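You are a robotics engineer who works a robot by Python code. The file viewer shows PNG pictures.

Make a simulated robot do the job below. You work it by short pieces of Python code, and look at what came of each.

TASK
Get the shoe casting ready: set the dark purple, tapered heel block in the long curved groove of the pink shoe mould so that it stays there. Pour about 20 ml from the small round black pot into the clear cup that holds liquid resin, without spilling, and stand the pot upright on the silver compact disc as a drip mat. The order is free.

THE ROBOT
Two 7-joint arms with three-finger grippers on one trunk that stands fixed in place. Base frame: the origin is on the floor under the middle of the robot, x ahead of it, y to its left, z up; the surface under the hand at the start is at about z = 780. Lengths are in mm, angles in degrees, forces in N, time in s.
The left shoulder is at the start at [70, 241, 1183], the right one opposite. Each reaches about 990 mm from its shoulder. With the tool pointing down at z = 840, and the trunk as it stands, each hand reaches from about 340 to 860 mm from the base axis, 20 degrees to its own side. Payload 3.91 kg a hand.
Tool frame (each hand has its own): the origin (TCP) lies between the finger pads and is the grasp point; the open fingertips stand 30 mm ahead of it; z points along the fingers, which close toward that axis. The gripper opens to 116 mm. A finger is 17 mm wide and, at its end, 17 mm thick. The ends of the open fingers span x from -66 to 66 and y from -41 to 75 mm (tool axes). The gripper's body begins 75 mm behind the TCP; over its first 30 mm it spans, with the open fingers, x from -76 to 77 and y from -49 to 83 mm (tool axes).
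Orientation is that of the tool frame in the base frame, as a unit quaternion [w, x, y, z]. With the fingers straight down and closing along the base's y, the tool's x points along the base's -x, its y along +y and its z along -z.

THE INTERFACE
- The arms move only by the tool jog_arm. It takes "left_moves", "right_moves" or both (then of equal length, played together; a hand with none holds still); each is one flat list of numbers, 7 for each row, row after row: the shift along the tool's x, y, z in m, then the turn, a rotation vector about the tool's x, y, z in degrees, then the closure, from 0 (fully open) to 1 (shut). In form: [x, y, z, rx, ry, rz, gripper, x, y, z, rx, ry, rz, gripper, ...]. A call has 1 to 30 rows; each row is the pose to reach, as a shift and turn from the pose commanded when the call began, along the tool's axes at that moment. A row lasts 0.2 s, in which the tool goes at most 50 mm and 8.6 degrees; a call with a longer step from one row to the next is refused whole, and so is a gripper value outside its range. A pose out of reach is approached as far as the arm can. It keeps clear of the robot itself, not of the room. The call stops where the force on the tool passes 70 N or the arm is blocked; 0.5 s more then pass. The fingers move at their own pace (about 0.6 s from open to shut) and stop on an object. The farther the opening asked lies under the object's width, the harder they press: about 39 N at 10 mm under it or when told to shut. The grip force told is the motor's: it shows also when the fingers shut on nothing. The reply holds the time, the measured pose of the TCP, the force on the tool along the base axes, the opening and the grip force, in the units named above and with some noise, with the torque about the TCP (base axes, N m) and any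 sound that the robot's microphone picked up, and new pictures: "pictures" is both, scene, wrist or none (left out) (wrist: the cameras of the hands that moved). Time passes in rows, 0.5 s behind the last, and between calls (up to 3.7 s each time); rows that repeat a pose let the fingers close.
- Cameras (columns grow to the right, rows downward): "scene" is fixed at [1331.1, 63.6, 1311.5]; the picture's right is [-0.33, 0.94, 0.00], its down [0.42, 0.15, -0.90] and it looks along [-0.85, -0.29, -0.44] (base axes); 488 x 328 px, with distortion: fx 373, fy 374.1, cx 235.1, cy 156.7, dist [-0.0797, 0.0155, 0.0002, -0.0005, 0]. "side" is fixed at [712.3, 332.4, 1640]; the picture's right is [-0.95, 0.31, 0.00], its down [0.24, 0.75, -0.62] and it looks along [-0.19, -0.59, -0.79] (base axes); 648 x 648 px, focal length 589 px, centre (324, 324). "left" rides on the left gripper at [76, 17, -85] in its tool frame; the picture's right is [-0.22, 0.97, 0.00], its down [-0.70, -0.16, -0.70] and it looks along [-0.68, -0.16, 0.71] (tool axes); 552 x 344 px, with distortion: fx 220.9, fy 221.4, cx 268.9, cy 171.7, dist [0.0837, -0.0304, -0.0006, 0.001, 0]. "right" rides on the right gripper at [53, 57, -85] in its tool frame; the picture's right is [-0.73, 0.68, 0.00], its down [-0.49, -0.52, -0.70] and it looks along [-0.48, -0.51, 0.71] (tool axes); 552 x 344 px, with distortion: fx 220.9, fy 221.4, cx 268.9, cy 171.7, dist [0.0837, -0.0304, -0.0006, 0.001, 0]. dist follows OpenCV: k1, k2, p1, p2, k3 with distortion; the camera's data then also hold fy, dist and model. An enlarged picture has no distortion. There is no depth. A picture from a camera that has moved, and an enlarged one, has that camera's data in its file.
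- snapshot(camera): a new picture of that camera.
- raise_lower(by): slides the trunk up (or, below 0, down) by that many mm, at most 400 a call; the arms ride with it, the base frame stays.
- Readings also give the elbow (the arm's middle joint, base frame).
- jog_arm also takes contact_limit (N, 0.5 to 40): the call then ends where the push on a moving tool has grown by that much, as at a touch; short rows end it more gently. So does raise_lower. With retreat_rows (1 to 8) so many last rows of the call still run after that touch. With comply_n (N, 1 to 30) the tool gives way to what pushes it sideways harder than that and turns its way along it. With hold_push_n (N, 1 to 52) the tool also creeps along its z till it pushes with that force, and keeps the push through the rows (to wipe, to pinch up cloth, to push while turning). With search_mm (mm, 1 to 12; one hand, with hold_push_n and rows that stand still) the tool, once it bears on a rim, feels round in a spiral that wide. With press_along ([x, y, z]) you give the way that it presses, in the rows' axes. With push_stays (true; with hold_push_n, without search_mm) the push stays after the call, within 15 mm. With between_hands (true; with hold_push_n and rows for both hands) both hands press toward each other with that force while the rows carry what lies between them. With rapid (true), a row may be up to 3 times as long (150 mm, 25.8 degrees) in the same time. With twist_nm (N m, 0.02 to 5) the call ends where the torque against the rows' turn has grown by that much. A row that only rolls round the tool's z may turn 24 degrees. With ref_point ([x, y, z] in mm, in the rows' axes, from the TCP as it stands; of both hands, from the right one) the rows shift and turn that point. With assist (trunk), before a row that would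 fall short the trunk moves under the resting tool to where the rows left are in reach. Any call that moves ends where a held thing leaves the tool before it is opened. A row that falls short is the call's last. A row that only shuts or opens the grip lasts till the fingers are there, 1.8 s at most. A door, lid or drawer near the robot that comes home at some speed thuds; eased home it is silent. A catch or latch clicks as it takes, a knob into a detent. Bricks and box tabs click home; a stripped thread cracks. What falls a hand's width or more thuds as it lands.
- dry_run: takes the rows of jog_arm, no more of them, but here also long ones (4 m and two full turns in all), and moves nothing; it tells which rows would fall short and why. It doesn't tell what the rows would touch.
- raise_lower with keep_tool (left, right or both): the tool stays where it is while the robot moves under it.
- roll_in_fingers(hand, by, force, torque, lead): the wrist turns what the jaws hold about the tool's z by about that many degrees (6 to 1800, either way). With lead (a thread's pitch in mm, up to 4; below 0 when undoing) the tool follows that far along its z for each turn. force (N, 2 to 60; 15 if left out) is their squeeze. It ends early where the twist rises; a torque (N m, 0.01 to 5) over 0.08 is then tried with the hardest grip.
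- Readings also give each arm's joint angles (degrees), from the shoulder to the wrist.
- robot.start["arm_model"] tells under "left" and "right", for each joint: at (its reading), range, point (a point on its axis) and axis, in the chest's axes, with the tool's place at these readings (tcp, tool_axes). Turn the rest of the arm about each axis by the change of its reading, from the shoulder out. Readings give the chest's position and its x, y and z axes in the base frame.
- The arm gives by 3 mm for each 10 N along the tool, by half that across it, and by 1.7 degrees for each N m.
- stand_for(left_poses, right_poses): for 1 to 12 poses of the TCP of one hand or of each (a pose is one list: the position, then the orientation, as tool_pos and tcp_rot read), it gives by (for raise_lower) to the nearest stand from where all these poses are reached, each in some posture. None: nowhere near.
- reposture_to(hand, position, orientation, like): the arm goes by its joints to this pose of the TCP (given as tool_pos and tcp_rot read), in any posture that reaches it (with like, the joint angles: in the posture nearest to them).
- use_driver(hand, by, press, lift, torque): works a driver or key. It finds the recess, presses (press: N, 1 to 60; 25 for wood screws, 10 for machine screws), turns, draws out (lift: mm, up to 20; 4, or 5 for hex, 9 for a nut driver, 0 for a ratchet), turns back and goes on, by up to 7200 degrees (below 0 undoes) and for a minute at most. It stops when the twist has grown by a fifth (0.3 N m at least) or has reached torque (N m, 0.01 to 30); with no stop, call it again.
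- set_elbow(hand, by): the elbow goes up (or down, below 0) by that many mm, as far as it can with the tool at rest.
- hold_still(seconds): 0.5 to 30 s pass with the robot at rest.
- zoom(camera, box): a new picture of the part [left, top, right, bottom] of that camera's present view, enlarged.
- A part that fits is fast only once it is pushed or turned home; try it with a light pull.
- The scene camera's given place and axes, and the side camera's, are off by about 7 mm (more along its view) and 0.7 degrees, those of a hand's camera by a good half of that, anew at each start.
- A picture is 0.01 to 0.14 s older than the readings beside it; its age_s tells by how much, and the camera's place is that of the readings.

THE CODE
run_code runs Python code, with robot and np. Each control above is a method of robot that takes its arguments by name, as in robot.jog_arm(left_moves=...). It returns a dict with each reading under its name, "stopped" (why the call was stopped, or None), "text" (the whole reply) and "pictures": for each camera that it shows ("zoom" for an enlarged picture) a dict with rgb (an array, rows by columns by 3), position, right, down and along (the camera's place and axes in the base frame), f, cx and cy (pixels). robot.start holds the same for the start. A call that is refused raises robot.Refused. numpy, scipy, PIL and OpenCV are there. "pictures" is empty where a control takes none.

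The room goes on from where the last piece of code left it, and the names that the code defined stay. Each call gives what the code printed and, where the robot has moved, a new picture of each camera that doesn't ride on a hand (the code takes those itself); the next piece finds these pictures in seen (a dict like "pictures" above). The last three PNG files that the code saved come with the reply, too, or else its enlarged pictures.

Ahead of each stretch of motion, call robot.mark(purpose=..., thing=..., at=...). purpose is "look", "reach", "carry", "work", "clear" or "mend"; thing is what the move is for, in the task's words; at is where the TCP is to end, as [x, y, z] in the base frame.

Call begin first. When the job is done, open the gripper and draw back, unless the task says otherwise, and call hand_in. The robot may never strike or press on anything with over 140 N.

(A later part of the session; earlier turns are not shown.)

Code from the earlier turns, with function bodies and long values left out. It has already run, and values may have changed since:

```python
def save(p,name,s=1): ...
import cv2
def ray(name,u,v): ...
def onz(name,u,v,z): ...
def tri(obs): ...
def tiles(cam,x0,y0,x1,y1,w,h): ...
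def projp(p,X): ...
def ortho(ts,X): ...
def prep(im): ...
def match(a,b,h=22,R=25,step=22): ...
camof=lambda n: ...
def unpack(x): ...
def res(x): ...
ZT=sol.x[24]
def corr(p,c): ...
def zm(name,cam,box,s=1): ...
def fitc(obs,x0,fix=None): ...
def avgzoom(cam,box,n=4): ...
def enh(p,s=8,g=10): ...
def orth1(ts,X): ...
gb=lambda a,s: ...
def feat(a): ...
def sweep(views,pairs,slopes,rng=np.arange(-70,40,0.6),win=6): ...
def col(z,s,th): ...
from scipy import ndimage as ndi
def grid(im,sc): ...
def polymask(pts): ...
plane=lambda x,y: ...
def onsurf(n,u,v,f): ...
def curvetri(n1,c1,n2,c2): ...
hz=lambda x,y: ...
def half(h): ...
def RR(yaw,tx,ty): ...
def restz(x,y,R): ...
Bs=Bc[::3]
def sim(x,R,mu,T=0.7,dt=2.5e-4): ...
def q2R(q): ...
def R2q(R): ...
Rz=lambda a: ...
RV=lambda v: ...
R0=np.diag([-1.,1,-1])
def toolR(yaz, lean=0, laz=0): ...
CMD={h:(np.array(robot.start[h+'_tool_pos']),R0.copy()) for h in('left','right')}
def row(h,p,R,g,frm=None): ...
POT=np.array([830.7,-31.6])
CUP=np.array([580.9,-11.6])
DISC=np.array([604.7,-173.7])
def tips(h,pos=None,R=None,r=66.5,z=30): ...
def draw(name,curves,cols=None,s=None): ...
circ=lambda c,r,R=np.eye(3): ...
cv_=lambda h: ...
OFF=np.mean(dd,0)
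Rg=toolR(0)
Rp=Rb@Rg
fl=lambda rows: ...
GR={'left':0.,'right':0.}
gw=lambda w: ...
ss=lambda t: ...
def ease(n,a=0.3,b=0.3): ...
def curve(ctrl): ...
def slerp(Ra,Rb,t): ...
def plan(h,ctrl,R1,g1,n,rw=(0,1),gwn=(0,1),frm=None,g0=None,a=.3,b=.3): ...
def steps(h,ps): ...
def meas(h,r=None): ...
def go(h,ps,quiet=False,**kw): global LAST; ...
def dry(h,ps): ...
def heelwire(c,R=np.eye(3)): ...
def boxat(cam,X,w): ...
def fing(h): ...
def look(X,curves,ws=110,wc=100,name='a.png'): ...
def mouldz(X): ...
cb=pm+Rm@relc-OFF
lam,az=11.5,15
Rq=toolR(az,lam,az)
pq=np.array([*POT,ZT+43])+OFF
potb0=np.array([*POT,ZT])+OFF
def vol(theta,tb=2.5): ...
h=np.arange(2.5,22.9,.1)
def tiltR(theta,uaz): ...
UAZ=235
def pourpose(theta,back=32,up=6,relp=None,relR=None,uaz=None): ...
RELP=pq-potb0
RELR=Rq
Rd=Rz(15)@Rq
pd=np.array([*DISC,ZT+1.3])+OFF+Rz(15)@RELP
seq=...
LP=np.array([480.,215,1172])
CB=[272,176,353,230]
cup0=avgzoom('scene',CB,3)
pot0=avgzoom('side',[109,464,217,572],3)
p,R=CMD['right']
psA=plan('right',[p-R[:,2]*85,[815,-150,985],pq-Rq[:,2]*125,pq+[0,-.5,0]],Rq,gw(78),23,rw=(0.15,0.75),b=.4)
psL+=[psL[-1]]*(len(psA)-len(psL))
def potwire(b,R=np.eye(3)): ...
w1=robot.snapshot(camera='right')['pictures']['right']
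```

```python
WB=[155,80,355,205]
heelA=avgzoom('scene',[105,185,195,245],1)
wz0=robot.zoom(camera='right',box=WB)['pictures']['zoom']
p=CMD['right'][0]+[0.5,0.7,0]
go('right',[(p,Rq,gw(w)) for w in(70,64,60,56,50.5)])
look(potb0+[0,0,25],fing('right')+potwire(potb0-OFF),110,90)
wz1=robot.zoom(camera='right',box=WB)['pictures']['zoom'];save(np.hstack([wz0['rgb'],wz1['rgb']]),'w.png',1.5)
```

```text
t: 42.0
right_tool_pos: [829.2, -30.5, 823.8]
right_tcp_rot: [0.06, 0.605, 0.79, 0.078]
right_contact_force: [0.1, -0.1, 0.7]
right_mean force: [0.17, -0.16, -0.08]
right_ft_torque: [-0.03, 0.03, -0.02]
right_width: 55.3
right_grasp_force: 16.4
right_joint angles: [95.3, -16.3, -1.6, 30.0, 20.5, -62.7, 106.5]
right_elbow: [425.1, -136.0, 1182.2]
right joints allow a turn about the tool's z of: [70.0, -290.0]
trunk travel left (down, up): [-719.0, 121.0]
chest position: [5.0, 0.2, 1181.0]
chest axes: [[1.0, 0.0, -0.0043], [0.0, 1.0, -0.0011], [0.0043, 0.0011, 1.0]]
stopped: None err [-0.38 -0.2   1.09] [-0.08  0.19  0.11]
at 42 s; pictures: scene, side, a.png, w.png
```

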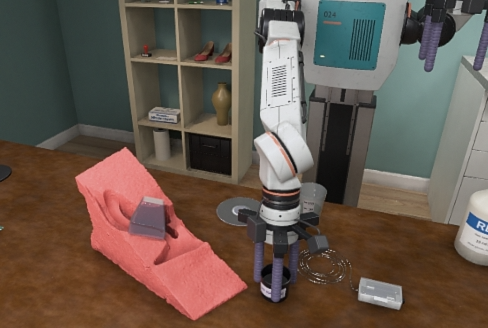

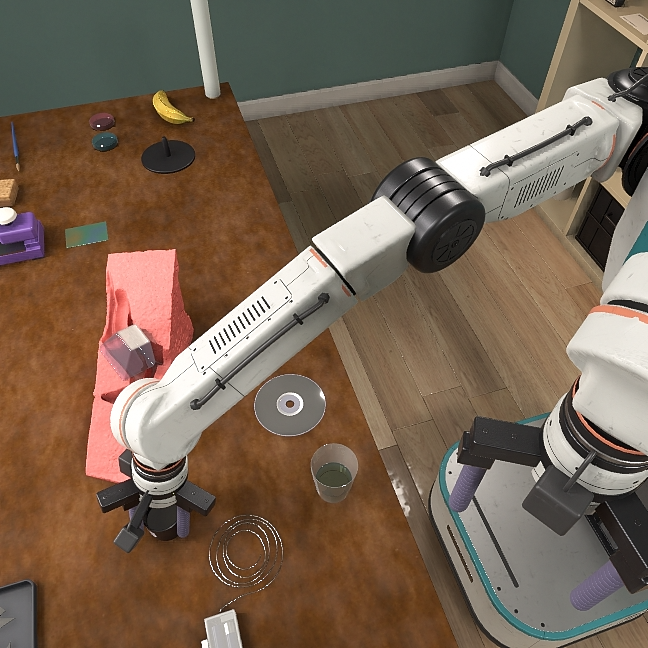

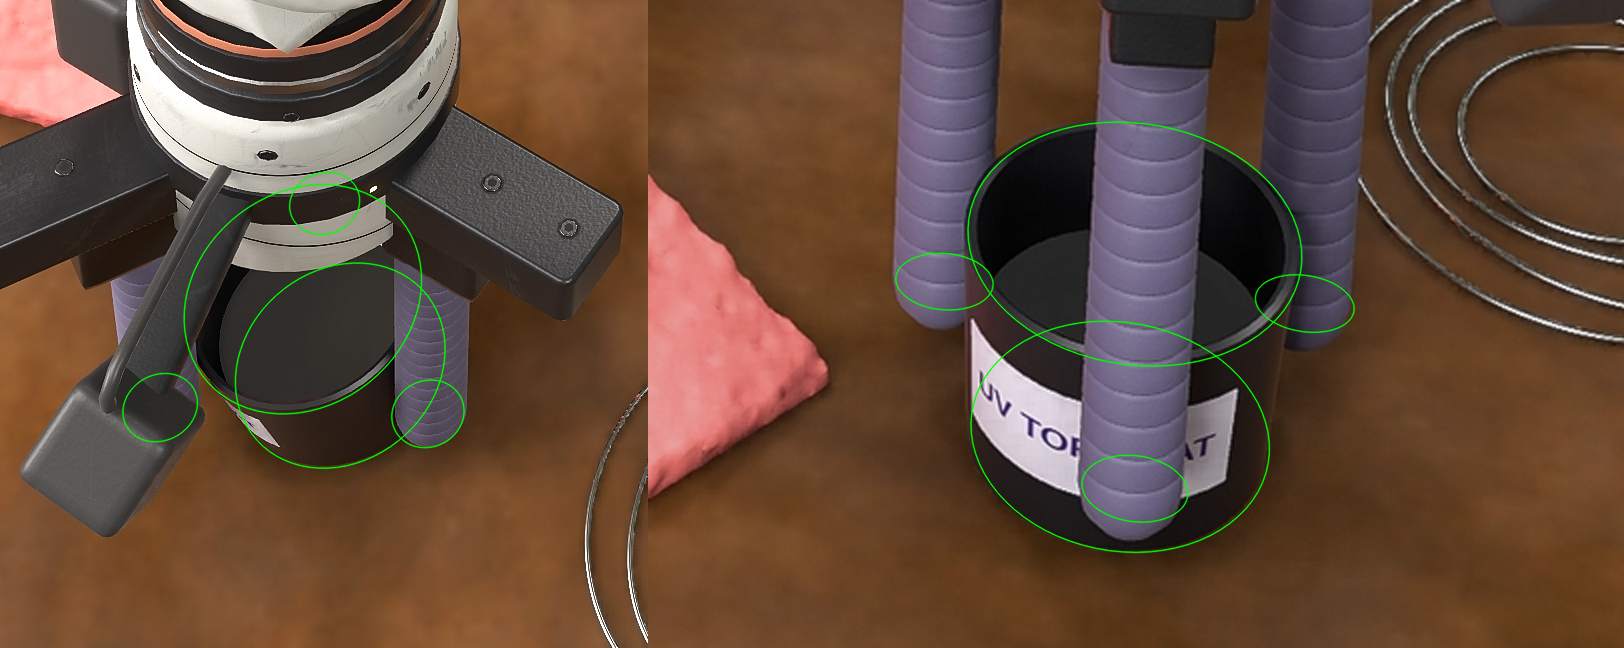

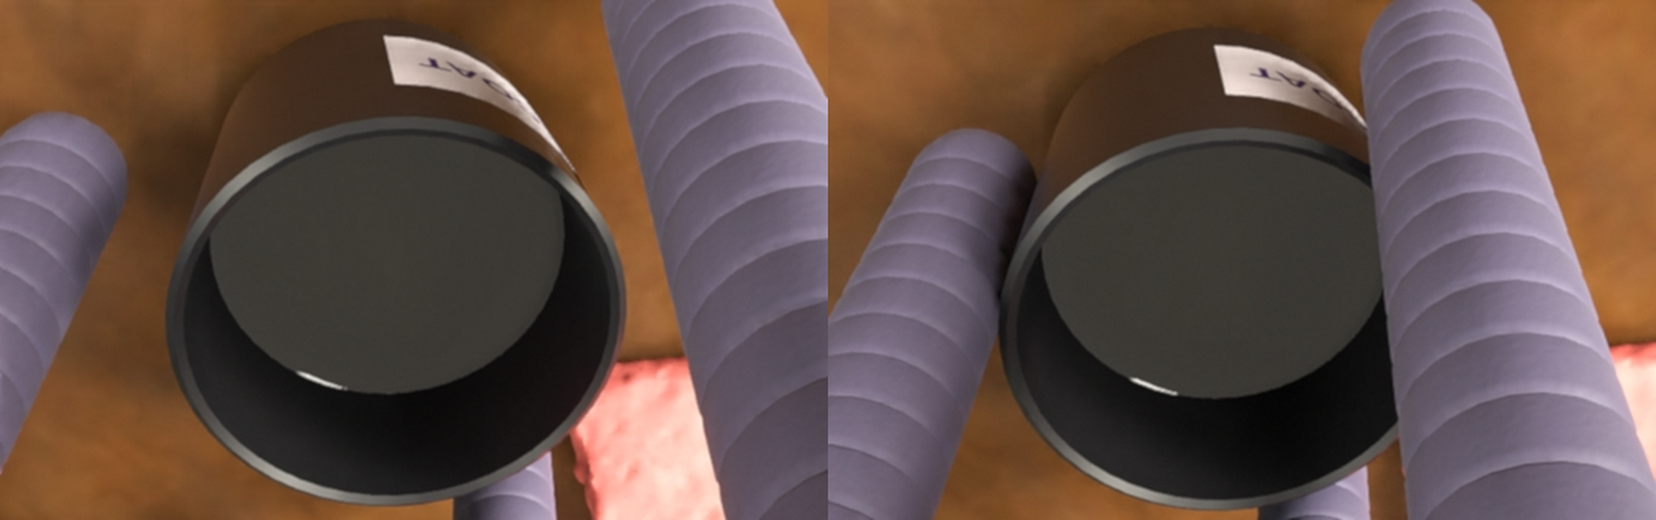

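```python
CMD['right']=(meas('right')[0],Rq)
potb0=potb0+[-0.4,-0.9,0.3]
RELP=CMD['right'][0]-potb0
p1,R1=pourpose(24,32,16)
Rw1=R1@RELR.T;b1=p1-Rw1@RELP
f,L=curve([potb0,potb0+[-12,-3,70],[720,0,915],b1+[35,8,22],b1])
ps=[]
for s in ease(24,.3,.4):
    yaw=(UAZ-195)*ss((s-.1)/.7);th_=24*ss((s-.6)/.45)/ss(.4/.45)
    Rw=tiltR(th_,UAZ)@Rz(yaw);ps.append((f(s)+Rw@RELP,Rw@RELR,GR['right']))
rimc=circ([*CUP,859.4],34)+OFF
def clear(ps):
    o=[]
    for p,R,g in ps:
        Rw=R@RELR.T;b=p-Rw@RELP
        Pp=np.vstack([circ(b+Rw[:,2]*h,25.8+2.2*h/45,Rw) for h in range(0,46,3)]+[circ(b,r,Rw) for r in(5,10,15,20)])
        Fg=np.vstack([tips('right',p,R,36.2,z) for z in np.arange(21.5,-75,-3)])
        o.append((round(np.linalg.norm(Pp[:,None]-rimc,axis=2).min()),round(np.linalg.norm(Fg[:,None]-rimc,axis=2).min()-8.5)))
    return o
print(clear(ps));print(steps('right',ps))
d=robot.dry_run(right_moves=fl([row('right',*q) for q in ps]));print(d['text'])
if 'every row' in d['text'] and min(min(c) for c in clear(ps))>12:
    robot.mark(purpose='carry',thing='small round black pot',at=p1.tolist())
    go('right',ps)
    pm,Rm=meas('right');Rw=Rm@RELR.T;b=pm-Rw@RELP-OFF
    look(b-[0,0,15],potwire(b,Rw),130,110)
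    wz2=robot.zoom(camera='right',box=WB)['pictures']['zoom'];save(np.hstack([wz1['rgb'],wz2['rgb']]),'w.png',1.5)
    save(robot.snapshot(camera='left')['pictures']['left'],'l.png',2)
```

```text
[(191, 171), (190, 171), (187, 171), (184, 170), (180, 169), (175, 166), (167, 160), (157, 151), (144, 139), (131, 126), (118, 113), (105, 102), (93, 93), (82, 84), (71, 76), (61, 68), (50, 60), (41, 54), (33, 47), (26, 42), (21, 38), (18, 35), (17, 33), (16, 33)]
(np.float64(19.756765831156034), np.float64(5.472521253567268))
every row is in reach
t: 47.9
right_tool_pos: [601.1, 20.7, 926.1]
right_tcp_rot: [0.089, 0.286, 0.908, 0.291]
right_contact_force: [0.3, -0.5, 0.0]
right_ft_torque: [0.03, 0.02, 0.05]
right_width: 55.3
right_grasp_force: 16.1
right_joint angles: [133.1, 7.7, 27.8, 111.1, -2.1, -1.0, 46.5]
right_elbow: [358.7, -275.6, 1412.6]
right joints allow a turn about the tool's z of: [200.0, -300.0]
trunk travel left (down, up): [-719.0, 121.0]
chest position: [4.3, -0.2, 1181.4]
chest axes: [[1.0, 0.0, -0.0037], [0.0, 1.0, -0.0007], [0.0037, 0.0007, 1.0]]
stopped: None err [ 0.38 -0.7  -0.38] [0.12 0.25 0.12]
at 48 s; pictures: scene, side, a.png, w.png, l.png
```

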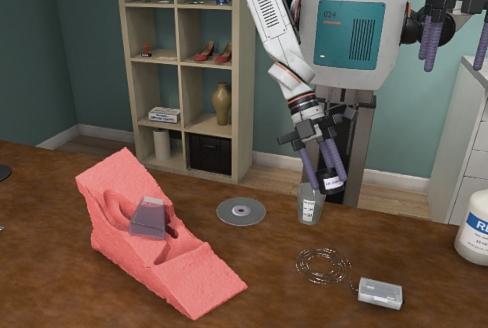

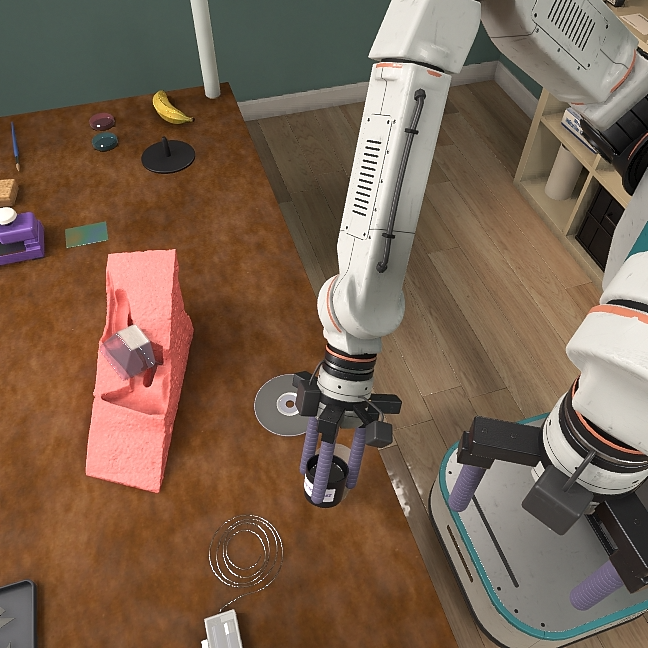

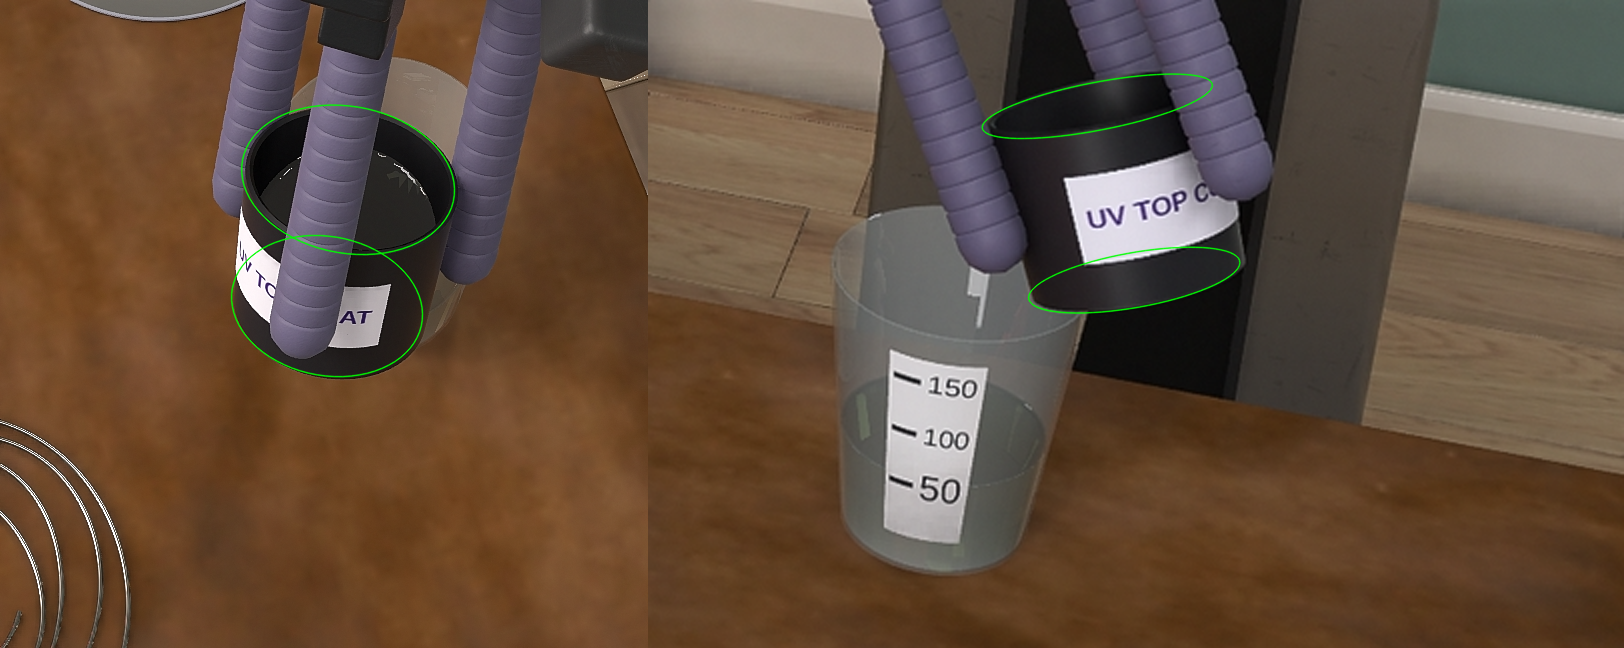

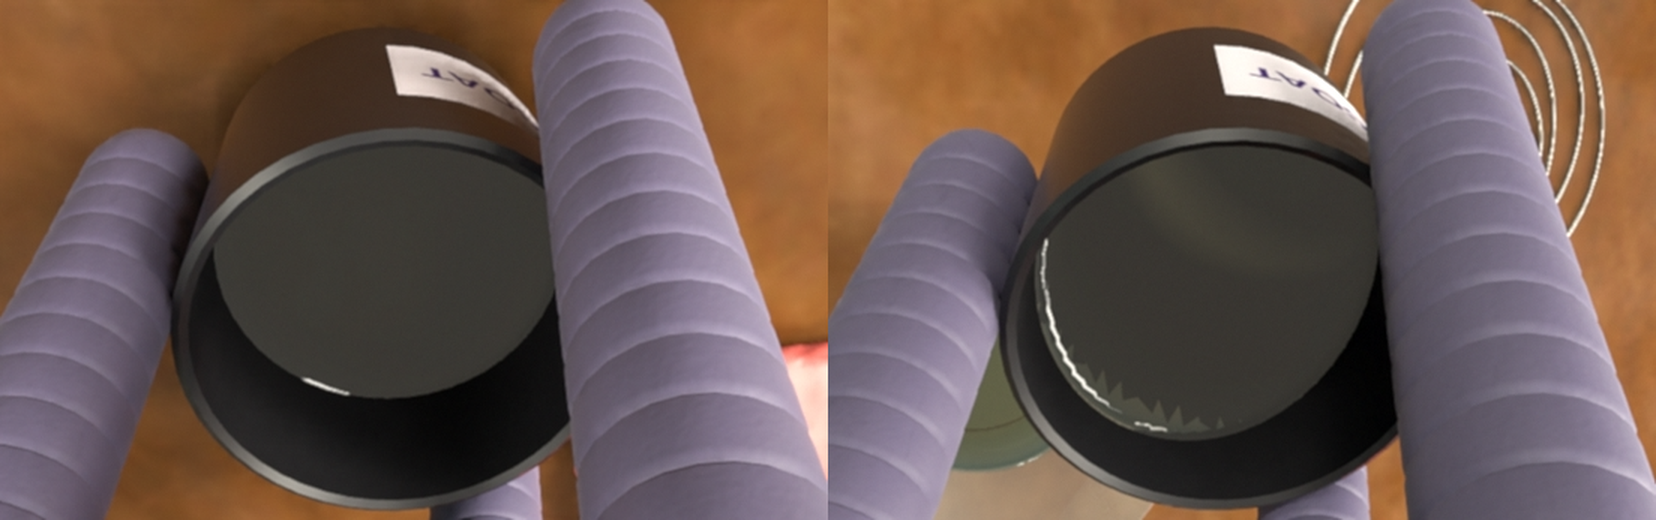

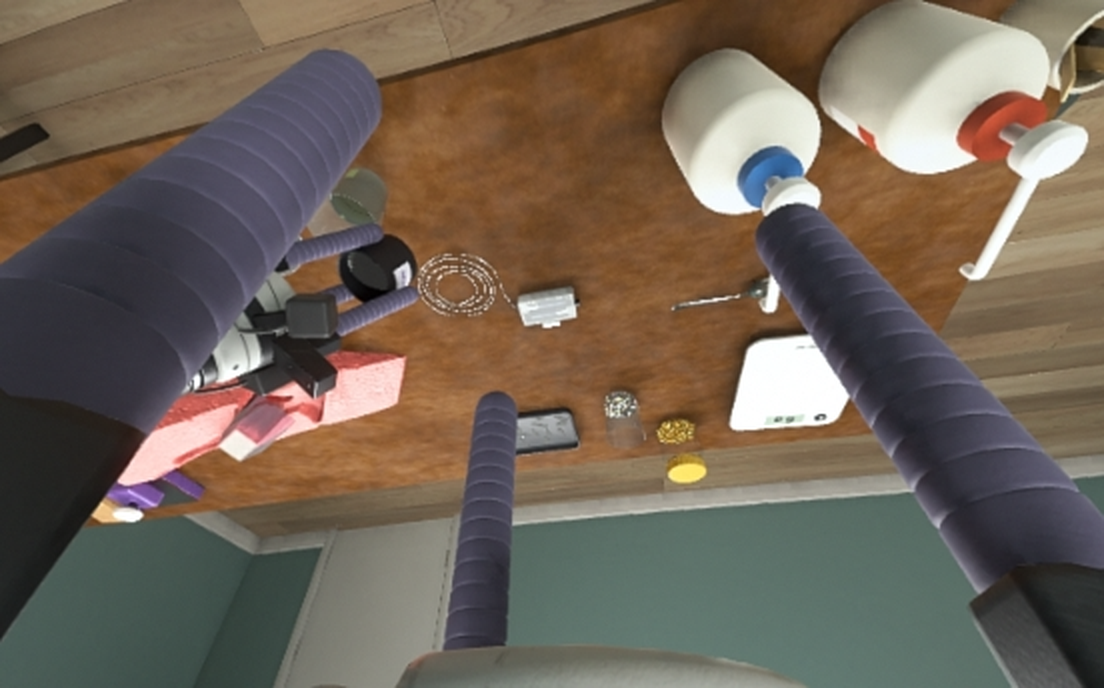

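```python
cr=lambda z:24.5+(33.9-24.5)*(z-779.3)/80.1
zs=np.arange(858,785,-0.1);ph=np.radians(np.arange(-90,270,0.3))
def unwrap(p,dr=-0.8):
    ZZ,PH=np.meshgrid(zs,ph,indexing='ij');X=np.stack([CUP[0]+(cr(ZZ)+dr)*np.cos(PH),CUP[1]+(cr(ZZ)+dr)*np.sin(PH),ZZ],-1)
    u,v,_=projp(p,X);return cv2.remap(p['rgb'].astype(np.float32),(u-.5).astype(np.float32),(v-.5).astype(np.float32),cv2.INTER_CUBIC)
def uwimg(U):
    im=np.clip((U-55)*3.2,0,255).astype(np.uint8).copy()
    for z in range(790,858,5):
        r=int((858-z)*10);cv2.putText(im,str(z),(0,r+4),0,.45,(255,255,0),1)
        for c in(32,150,450,750,1050):cv2.line(im,(c,r),(c+12,r),(255,0,0),1)
    return im
U0=unwrap(cup0);save(uwimg(U0),'u.png')
Uo=unwrap(cup0,0.2)
prof=Uo[:,(ph>np.radians(-19))&(ph<np.radians(-12))].mean((1,2))
from scipy.signal import find_peaks
pk,_=find_peaks(-prof,prominence=80);print('marks',zs[pk])
zf=np.arange(779.3,859,.01)
for w in(0.6,1.0,1.4):
    V=np.cumsum(np.pi*(cr(zf)-w)**2)*.01/1000;print(w,np.interp(zs[pk],zf,V))
g=pot0['rgbf'].mean(2);save(np.clip((gb(g,1.5)-25)*10,0,255).astype(np.uint8),'p.png',1.5)
```

```text
marks [843.7 826.3 808.8]
0.6 [155.99 105.33  61.  ]
1.0 [151.54 102.2   59.11]
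1.4 [147.15  99.12  57.25]
at 48 s; pictures: u.png, p.png
```

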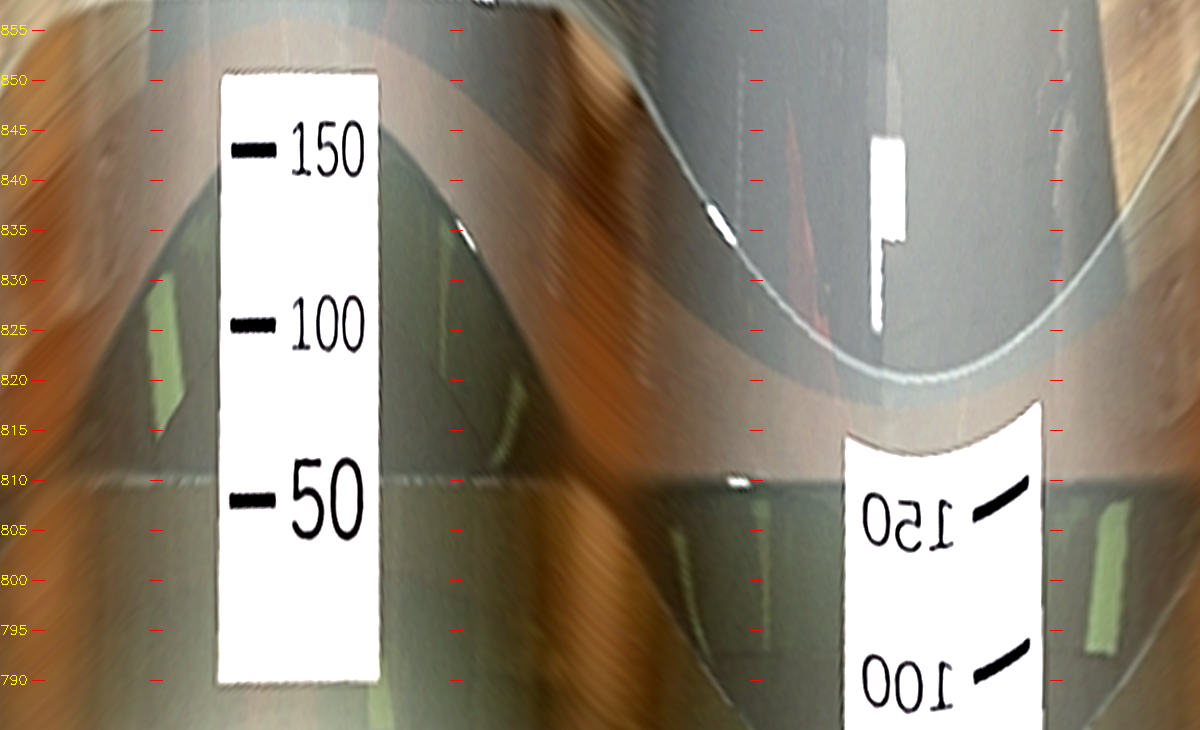

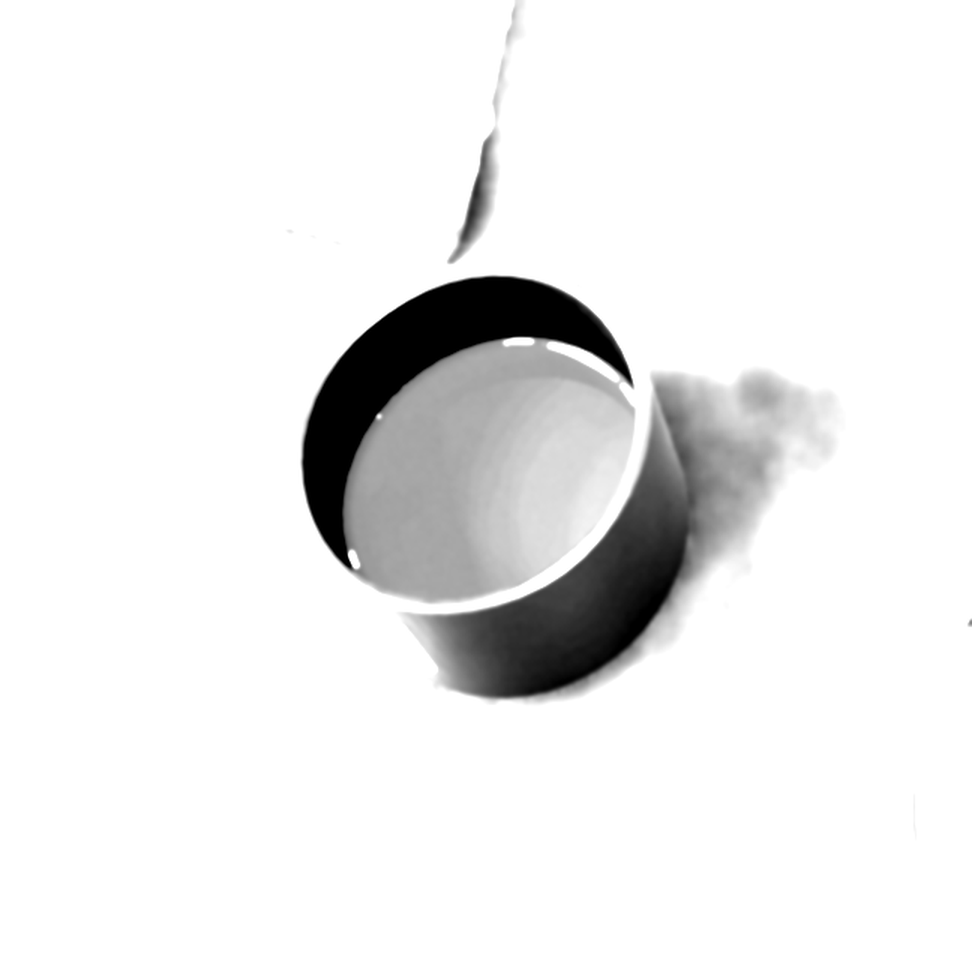

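```python
for zf_ in(781,782,783,784,785): print(zf_,[round(float(np.linalg.norm(onz('s_pot',u,v,zf_)[:2]-POT)),1) for u,v in[(540,377),(470,393),(600,388),(630,407)]])
print(fitc([('s_cup',[(483,470),(400,492),(350,550),(570,497),(618,565)]),('l_cup',[(437,230),(600,418),(745,260),(490,362),(690,383)])],[580,-11,782,24]))
def pourrows(ths,backs,ups): return [(*pourpose(t,b,u),GR['right']) for t,b,u in np.broadcast(ths,backs,ups)]
test=pourrows(np.linspace(26,60,18),32,np.interp(np.linspace(26,60,18),[24,38,60],[16,6,6]))
print(clear(test));print(robot.dry_run(right_moves=fl([row('right',*q) for q in test]))['text'])
uu=np.array([np.cos(np.radians(UAZ)),np.sin(np.radians(UAZ)),0])
def lipof(p,R):
    Rw=R@RELR.T;b=p-Rw@RELP-OFF;c=circ(b+Rw[:,2]*44.8,28,Rw);l=c[np.argmin(c[:,2])]-[*CUP,859.4];return np.array([l@uu,np.cross(uu,l)[2],l[2]])
print([lipof(*q[:2]) for q in test[6::3]])
```

```text
781 [26.5, 27.1, 25.8, 25.2]
782 [26.0, 26.7, 25.5, 25.0]
783 [25.6, 26.2, 25.2, 24.8]
784 [25.2, 25.7, 24.9, 24.7]
785 [24.8, 25.2, 24.7, 24.5]
(array([580.51, -11.67, 789.65,  23.96]), np.float64(0.29042897746062646))
[(15, 31), (13, 30), (12, 28), (10, 27), (9, 25), (8, 24), (6, 22), (6, 22), (6, 22), (6, 21), (6, 21), (6, 21), (6, 20), (6, 20), (6, 20), (6, 19), (6, 19), (6, 19)]
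every row is in reach
[array([-2.68, -0.  , 39.95]), array([ 0.7,  0. , 36.7]), array([ 3.73,  0.  , 33.11]), array([ 6.37, -0.  , 29.23])]
at 48 s; pictures: scene, side
```

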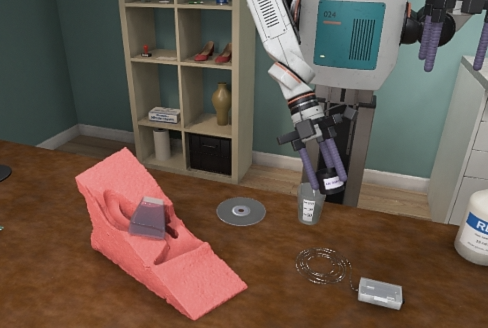

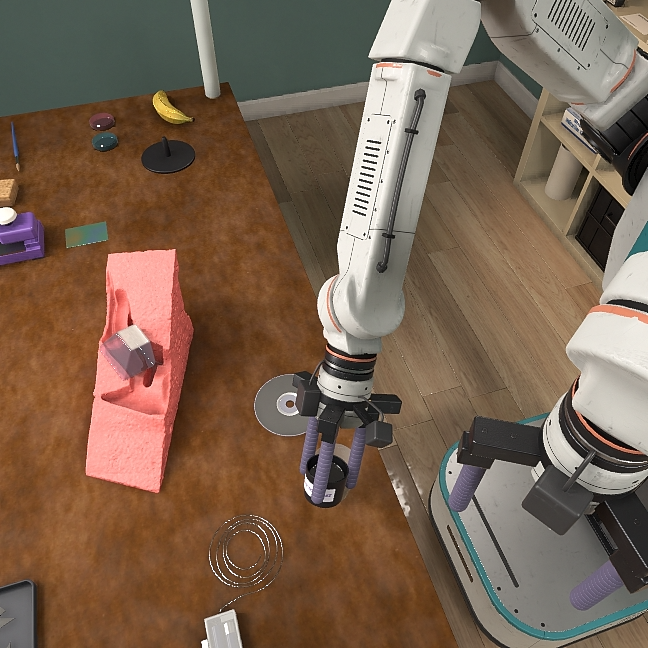

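```python
ths=np.r_[25,27,29.5,32,34.5,36.5,38,39,np.linspace(39.6,47,18)]
ps=pourrows(ths,32,np.interp(ths,[24,40,60],[16,6,6]))
robot.mark(purpose='work',thing='small round black pot',at=pourpose(57)[0].tolist())
go('right',ps)
def pourlook():
    c=corr(robot.zoom(camera='scene',box=[250,150,370,231])['pictures']['zoom'],'scene')
    w=robot.zoom(camera='right',box=[125,85,365,235])['pictures']['zoom']
    c2=corr(robot.zoom(camera='scene',box=CB)['pictures']['zoom'],'scene')
    save(np.hstack([c['rgb'][:327],w['rgb'][:327]]),'a.png',1.8);save(uwimg(unwrap(c2)),'u.png');print('lip',lipof(*meas('right')));return c2
c2=pourlook()
```

```text
t: 53.3
right_tool_pos: [589.7, 3.2, 915.9]
right_tcp_rot: [0.146, 0.264, 0.831, 0.468]
right_contact_force: [-0.5, -0.4, -0.8]
right_ft_torque: [0.0, 0.01, 0.0]
right_width: 55.3
right_grasp_force: 15.9
right_joint angles: [114.2, 34.0, 39.3, 119.3, -27.9, 22.1, 30.8]
right_elbow: [368.0, -432.1, 1293.5]
right joints allow a turn about the tool's z of: [290.0, -210.0]
trunk travel left (down, up): [-719.0, 121.0]
chest position: [3.6, 0.4, 1181.7]
chest axes: [[1.0, 0.0, -0.0036], [0.0, 1.0, 0.0001], [0.0036, -0.0001, 1.0]]
stopped: None err [ 0.66 -1.53  0.94] [ 0.31  0.1  -0.11]
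lip [ 3.07  1.29 35.81]
at 54 s; pictures: scene, side, a.png, u.png
```

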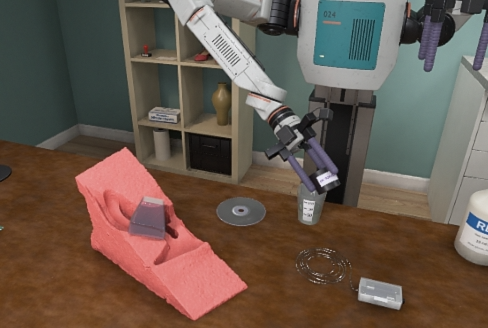

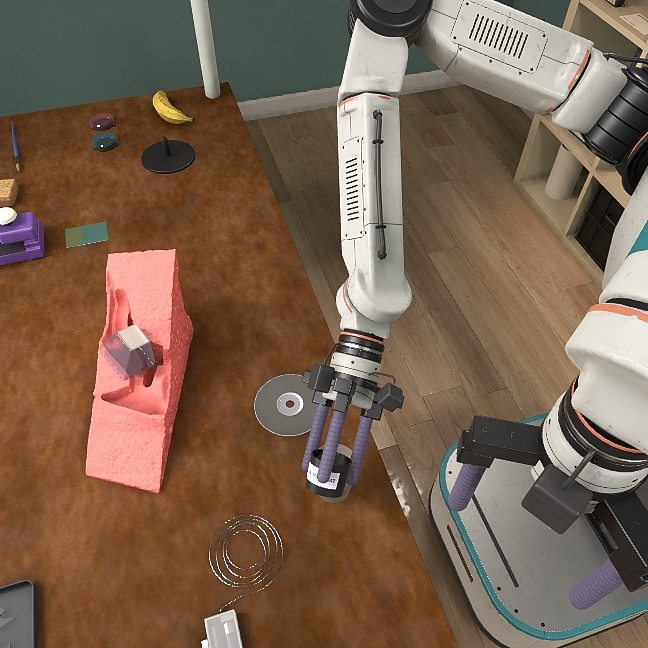

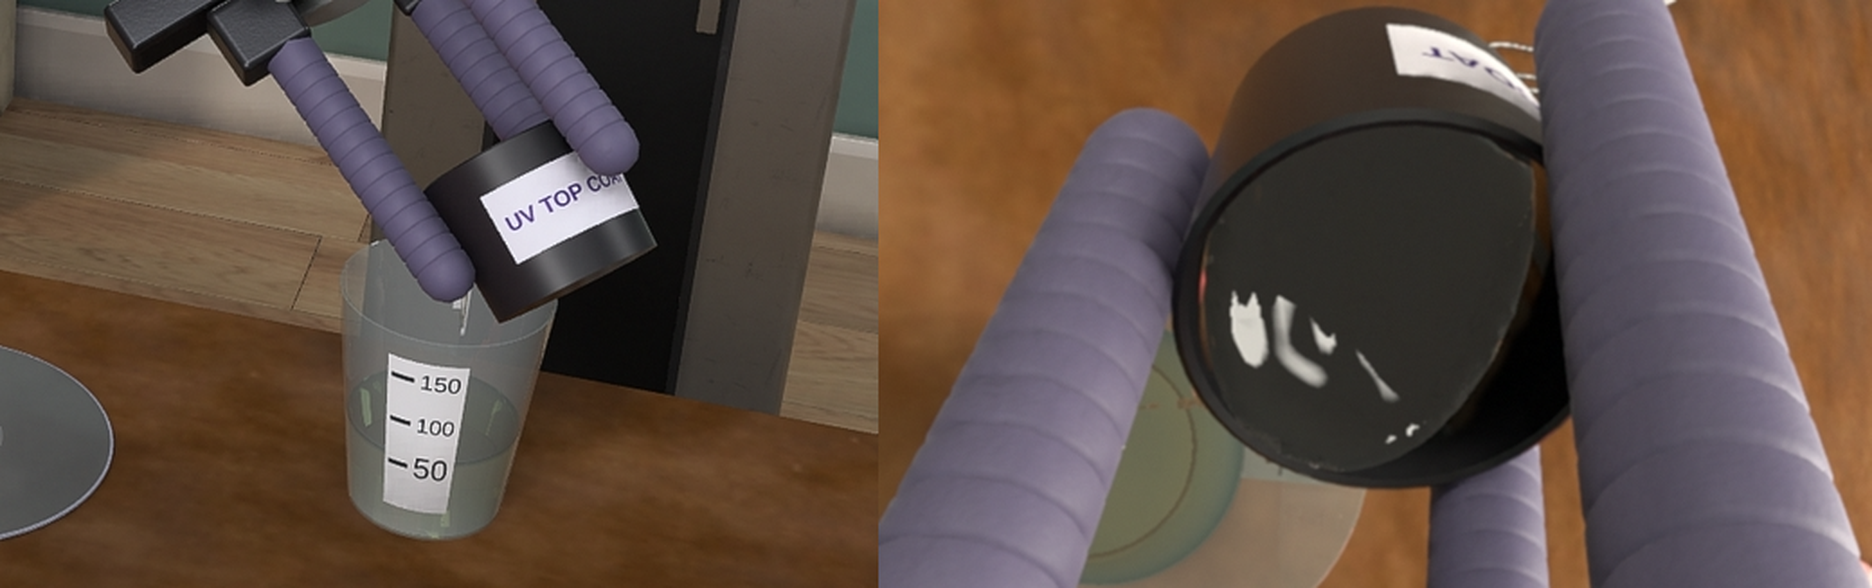

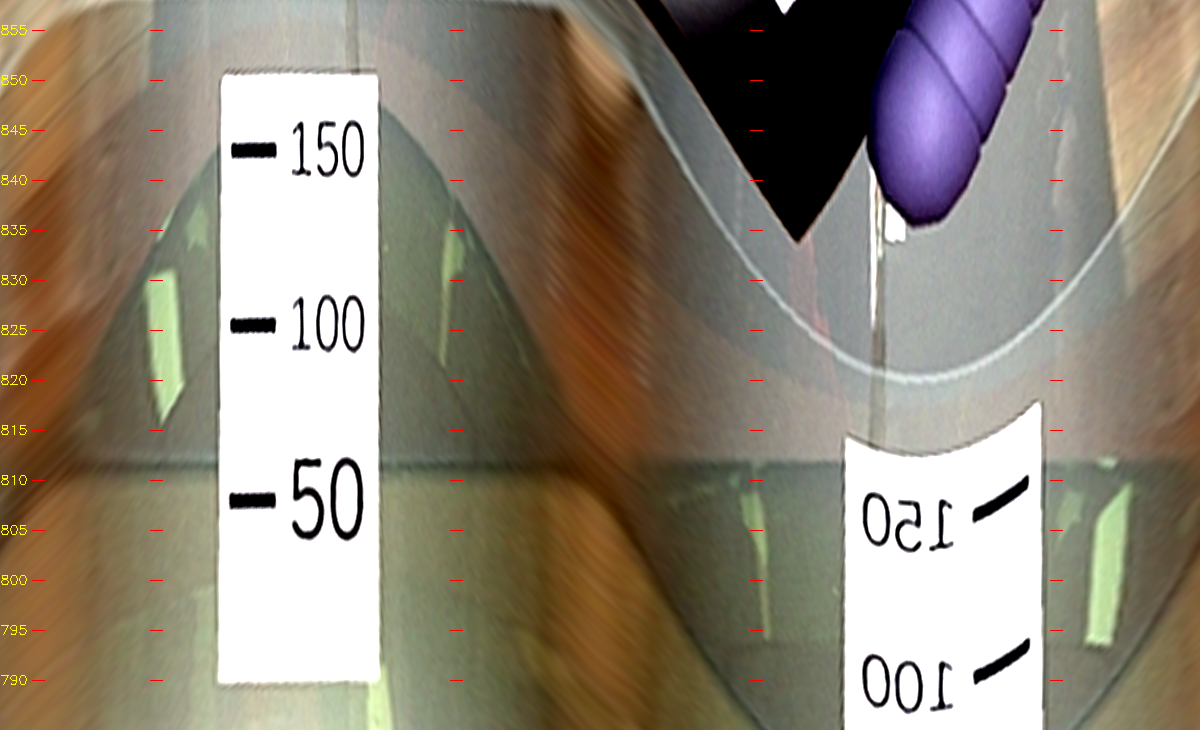

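```python
def level(p):
    U=unwrap(p);cols=np.r_[690:720,775:838,1048:1060]
    pr=(U[:,cols,0]+0.5*U[:,cols,2]).mean(1);d=ndi.gaussian_filter1d(pr,4,order=1);m=(zs>807)&(zs<820.5)
    return zs[m][np.argmin(d[m])]
L0=level(cup0)
def ml(z): q=np.linspace(L0,z,50);return np.pi*np.mean((cr(q)-0.9)**2)*(z-L0)/1000
def rd():
    c=corr(robot.zoom(camera='scene',box=CB)['pictures']['zoom'],'scene');z=level(c);return z,ml(z)
print(L0,level(c2),ml(level(c2)),'now',rd())
ths=np.linspace(47.5,55,16)
go('right',pourrows(ths,32,6))
c2=pourlook();print(level(c2),ml(level(c2)))
```

```text
809.9999999999891 811.8999999999895 4.453320769628334 now (np.float64(813.0999999999898), np.float64(7.303523304895609))
t: 61.9
right_tool_pos: [585.1, -0.3, 913.7]
right_tcp_rot: [0.164, 0.252, 0.798, 0.522]
right_contact_force: [0.5, -0.1, -1.0]
right_ft_torque: [-0.05, 0.02, -0.01]
right_width: 55.3
right_grasp_force: 15.4
right_joint angles: [105.0, 41.4, 45.3, 119.9, -40.8, 25.5, 30.8]
right_elbow: [359.5, -466.9, 1235.8]
right joints allow a turn about the tool's z of: [280.0, -250.0]
trunk travel left (down, up): [-719.0, 121.0]
chest position: [3.5, 0.5, 1181.9]
chest axes: [[1.0, 0.0, -0.0035], [0.0, 1.0, 0.0], [0.0035, 0.0, 1.0]]
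stopped: None err [-0.09  0.48  1.16] [-0.07  0.15 -0.  ]
lip [ 5.67 -0.38 31.09]
816.0999999999905 14.557432754442141
at 62 s; pictures: scene, side, a.png, u.png
```

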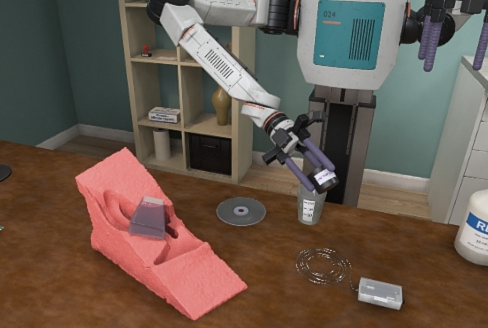

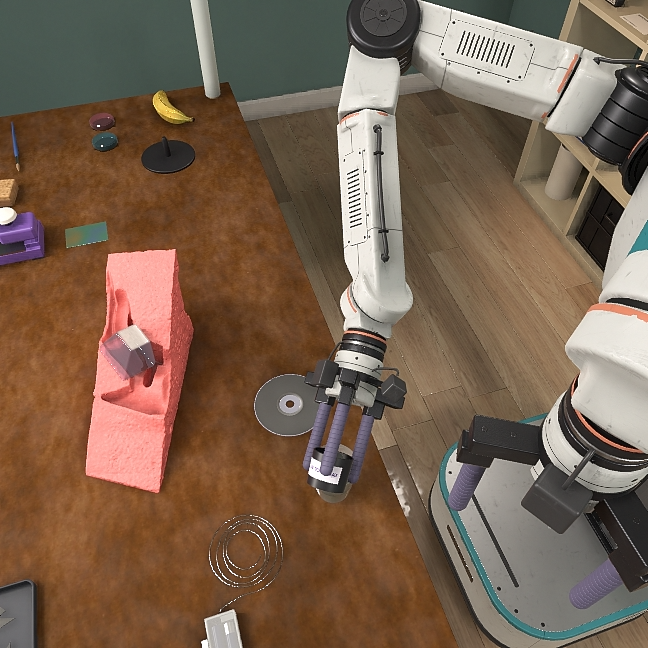

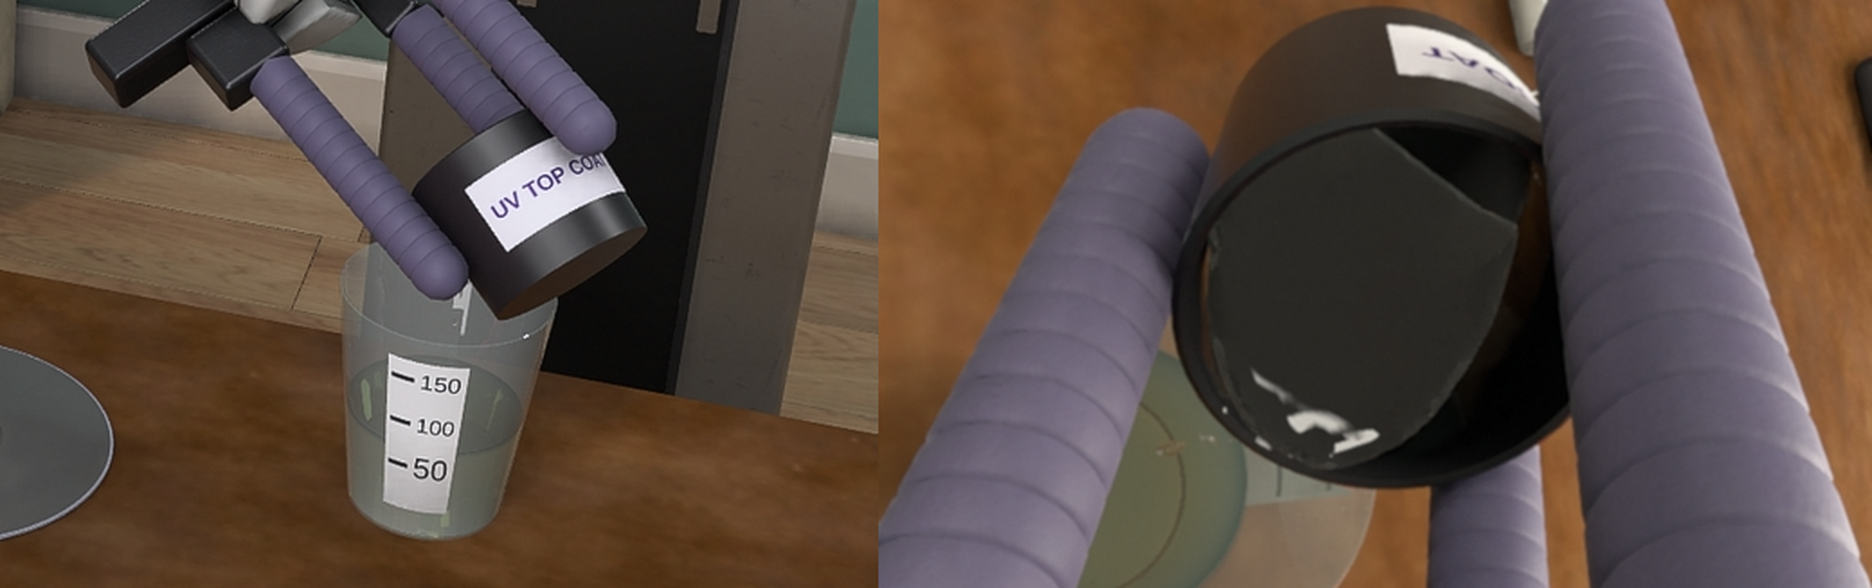

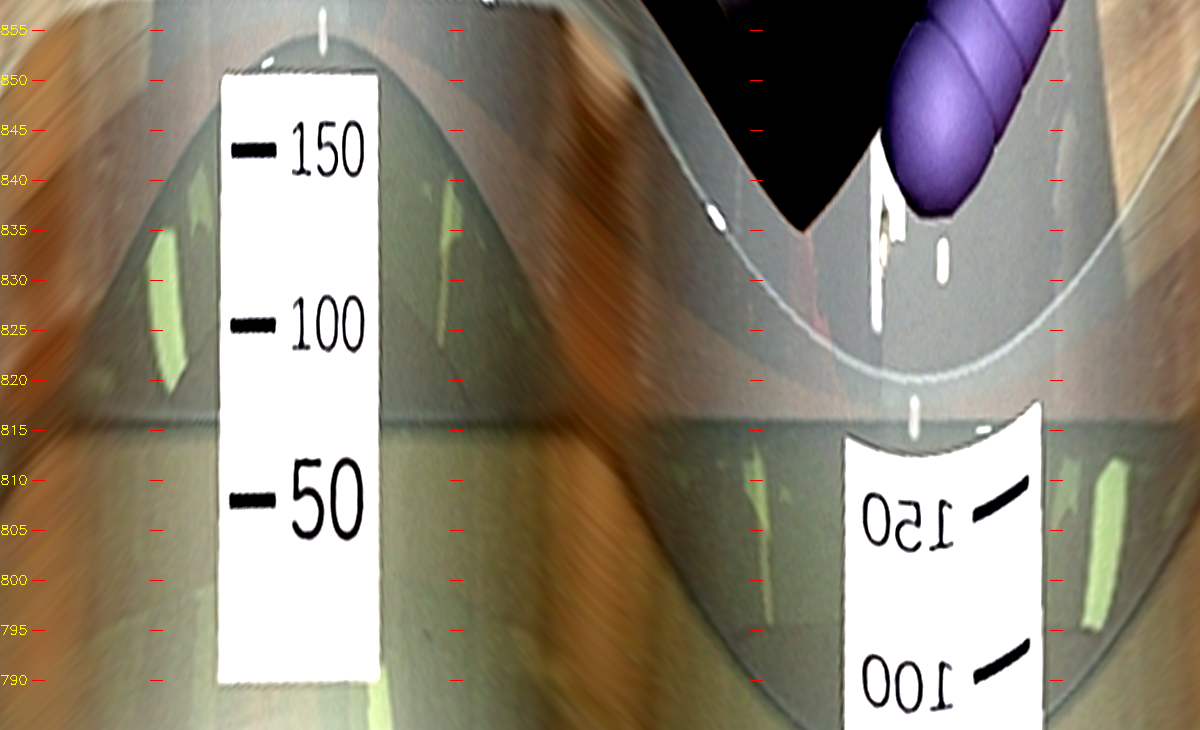

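```python
z,v=rd();print('now',z,v)
thE=float(np.clip(55+(20.9-v)/1.0,55.5,60.5));print('end tilt',thE)
go('right',pourrows(np.linspace(55.5,thE,7),32,6),quiet=True)
for i in range(25):
    z,v=rd();print(round(z,2),round(v,1))
    if v>=19.4:break
ths=thE-(thE-26)*ease(8,.15,.35)
go('right',pourrows(ths,np.interp(ths,[26,45,60],[26,32,32]),np.interp(ths,[26,60],[16,6])))
c2=pourlook();print(level(c2),ml(level(c2)))
```

```text
now 816.5999999999906 15.784371257826752
end tilt 60.11562874217324
stopped: None err [ 1.36 -0.16  0.49] [0.13 0.32 0.07]
817.0 16.8
817.2 17.3
817.4 17.8
817.6 18.3
817.7 18.5
817.8 18.8
817.9 19.0
818.0 19.2
818.1 19.5
t: 69.9
right_tool_pos: [597.5, 15.4, 927.4]
right_tcp_rot: [0.095, 0.284, 0.903, 0.306]
right_contact_force: [0.1, -0.1, -2.0]
right_ft_torque: [-0.02, 0.0, 0.0]
right_width: 54.6
right_grasp_force: 15.6
right_joint angles: [132.5, 10.5, 28.3, 113.0, -3.3, 1.9, 43.7]
right_elbow: [360.8, -294.1, 1409.0]
right joints allow a turn about the tool's z of: [300.0, -300.0]
trunk travel left (down, up): [-719.0, 121.0]
chest position: [5.2, 0.9, 1181.9]
chest axes: [[1.0, 0.0, -0.0036], [0.0, 1.0, -0.0006], [0.0036, 0.0006, 1.0]]
stopped: None err [1.24 0.37 0.72] [-0.01  0.16  0.13]
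lip [-5.38  0.84 56.07]
818.299999999991 19.99461490396323
at 70 s; pictures: scene, side, a.png, u.png
```

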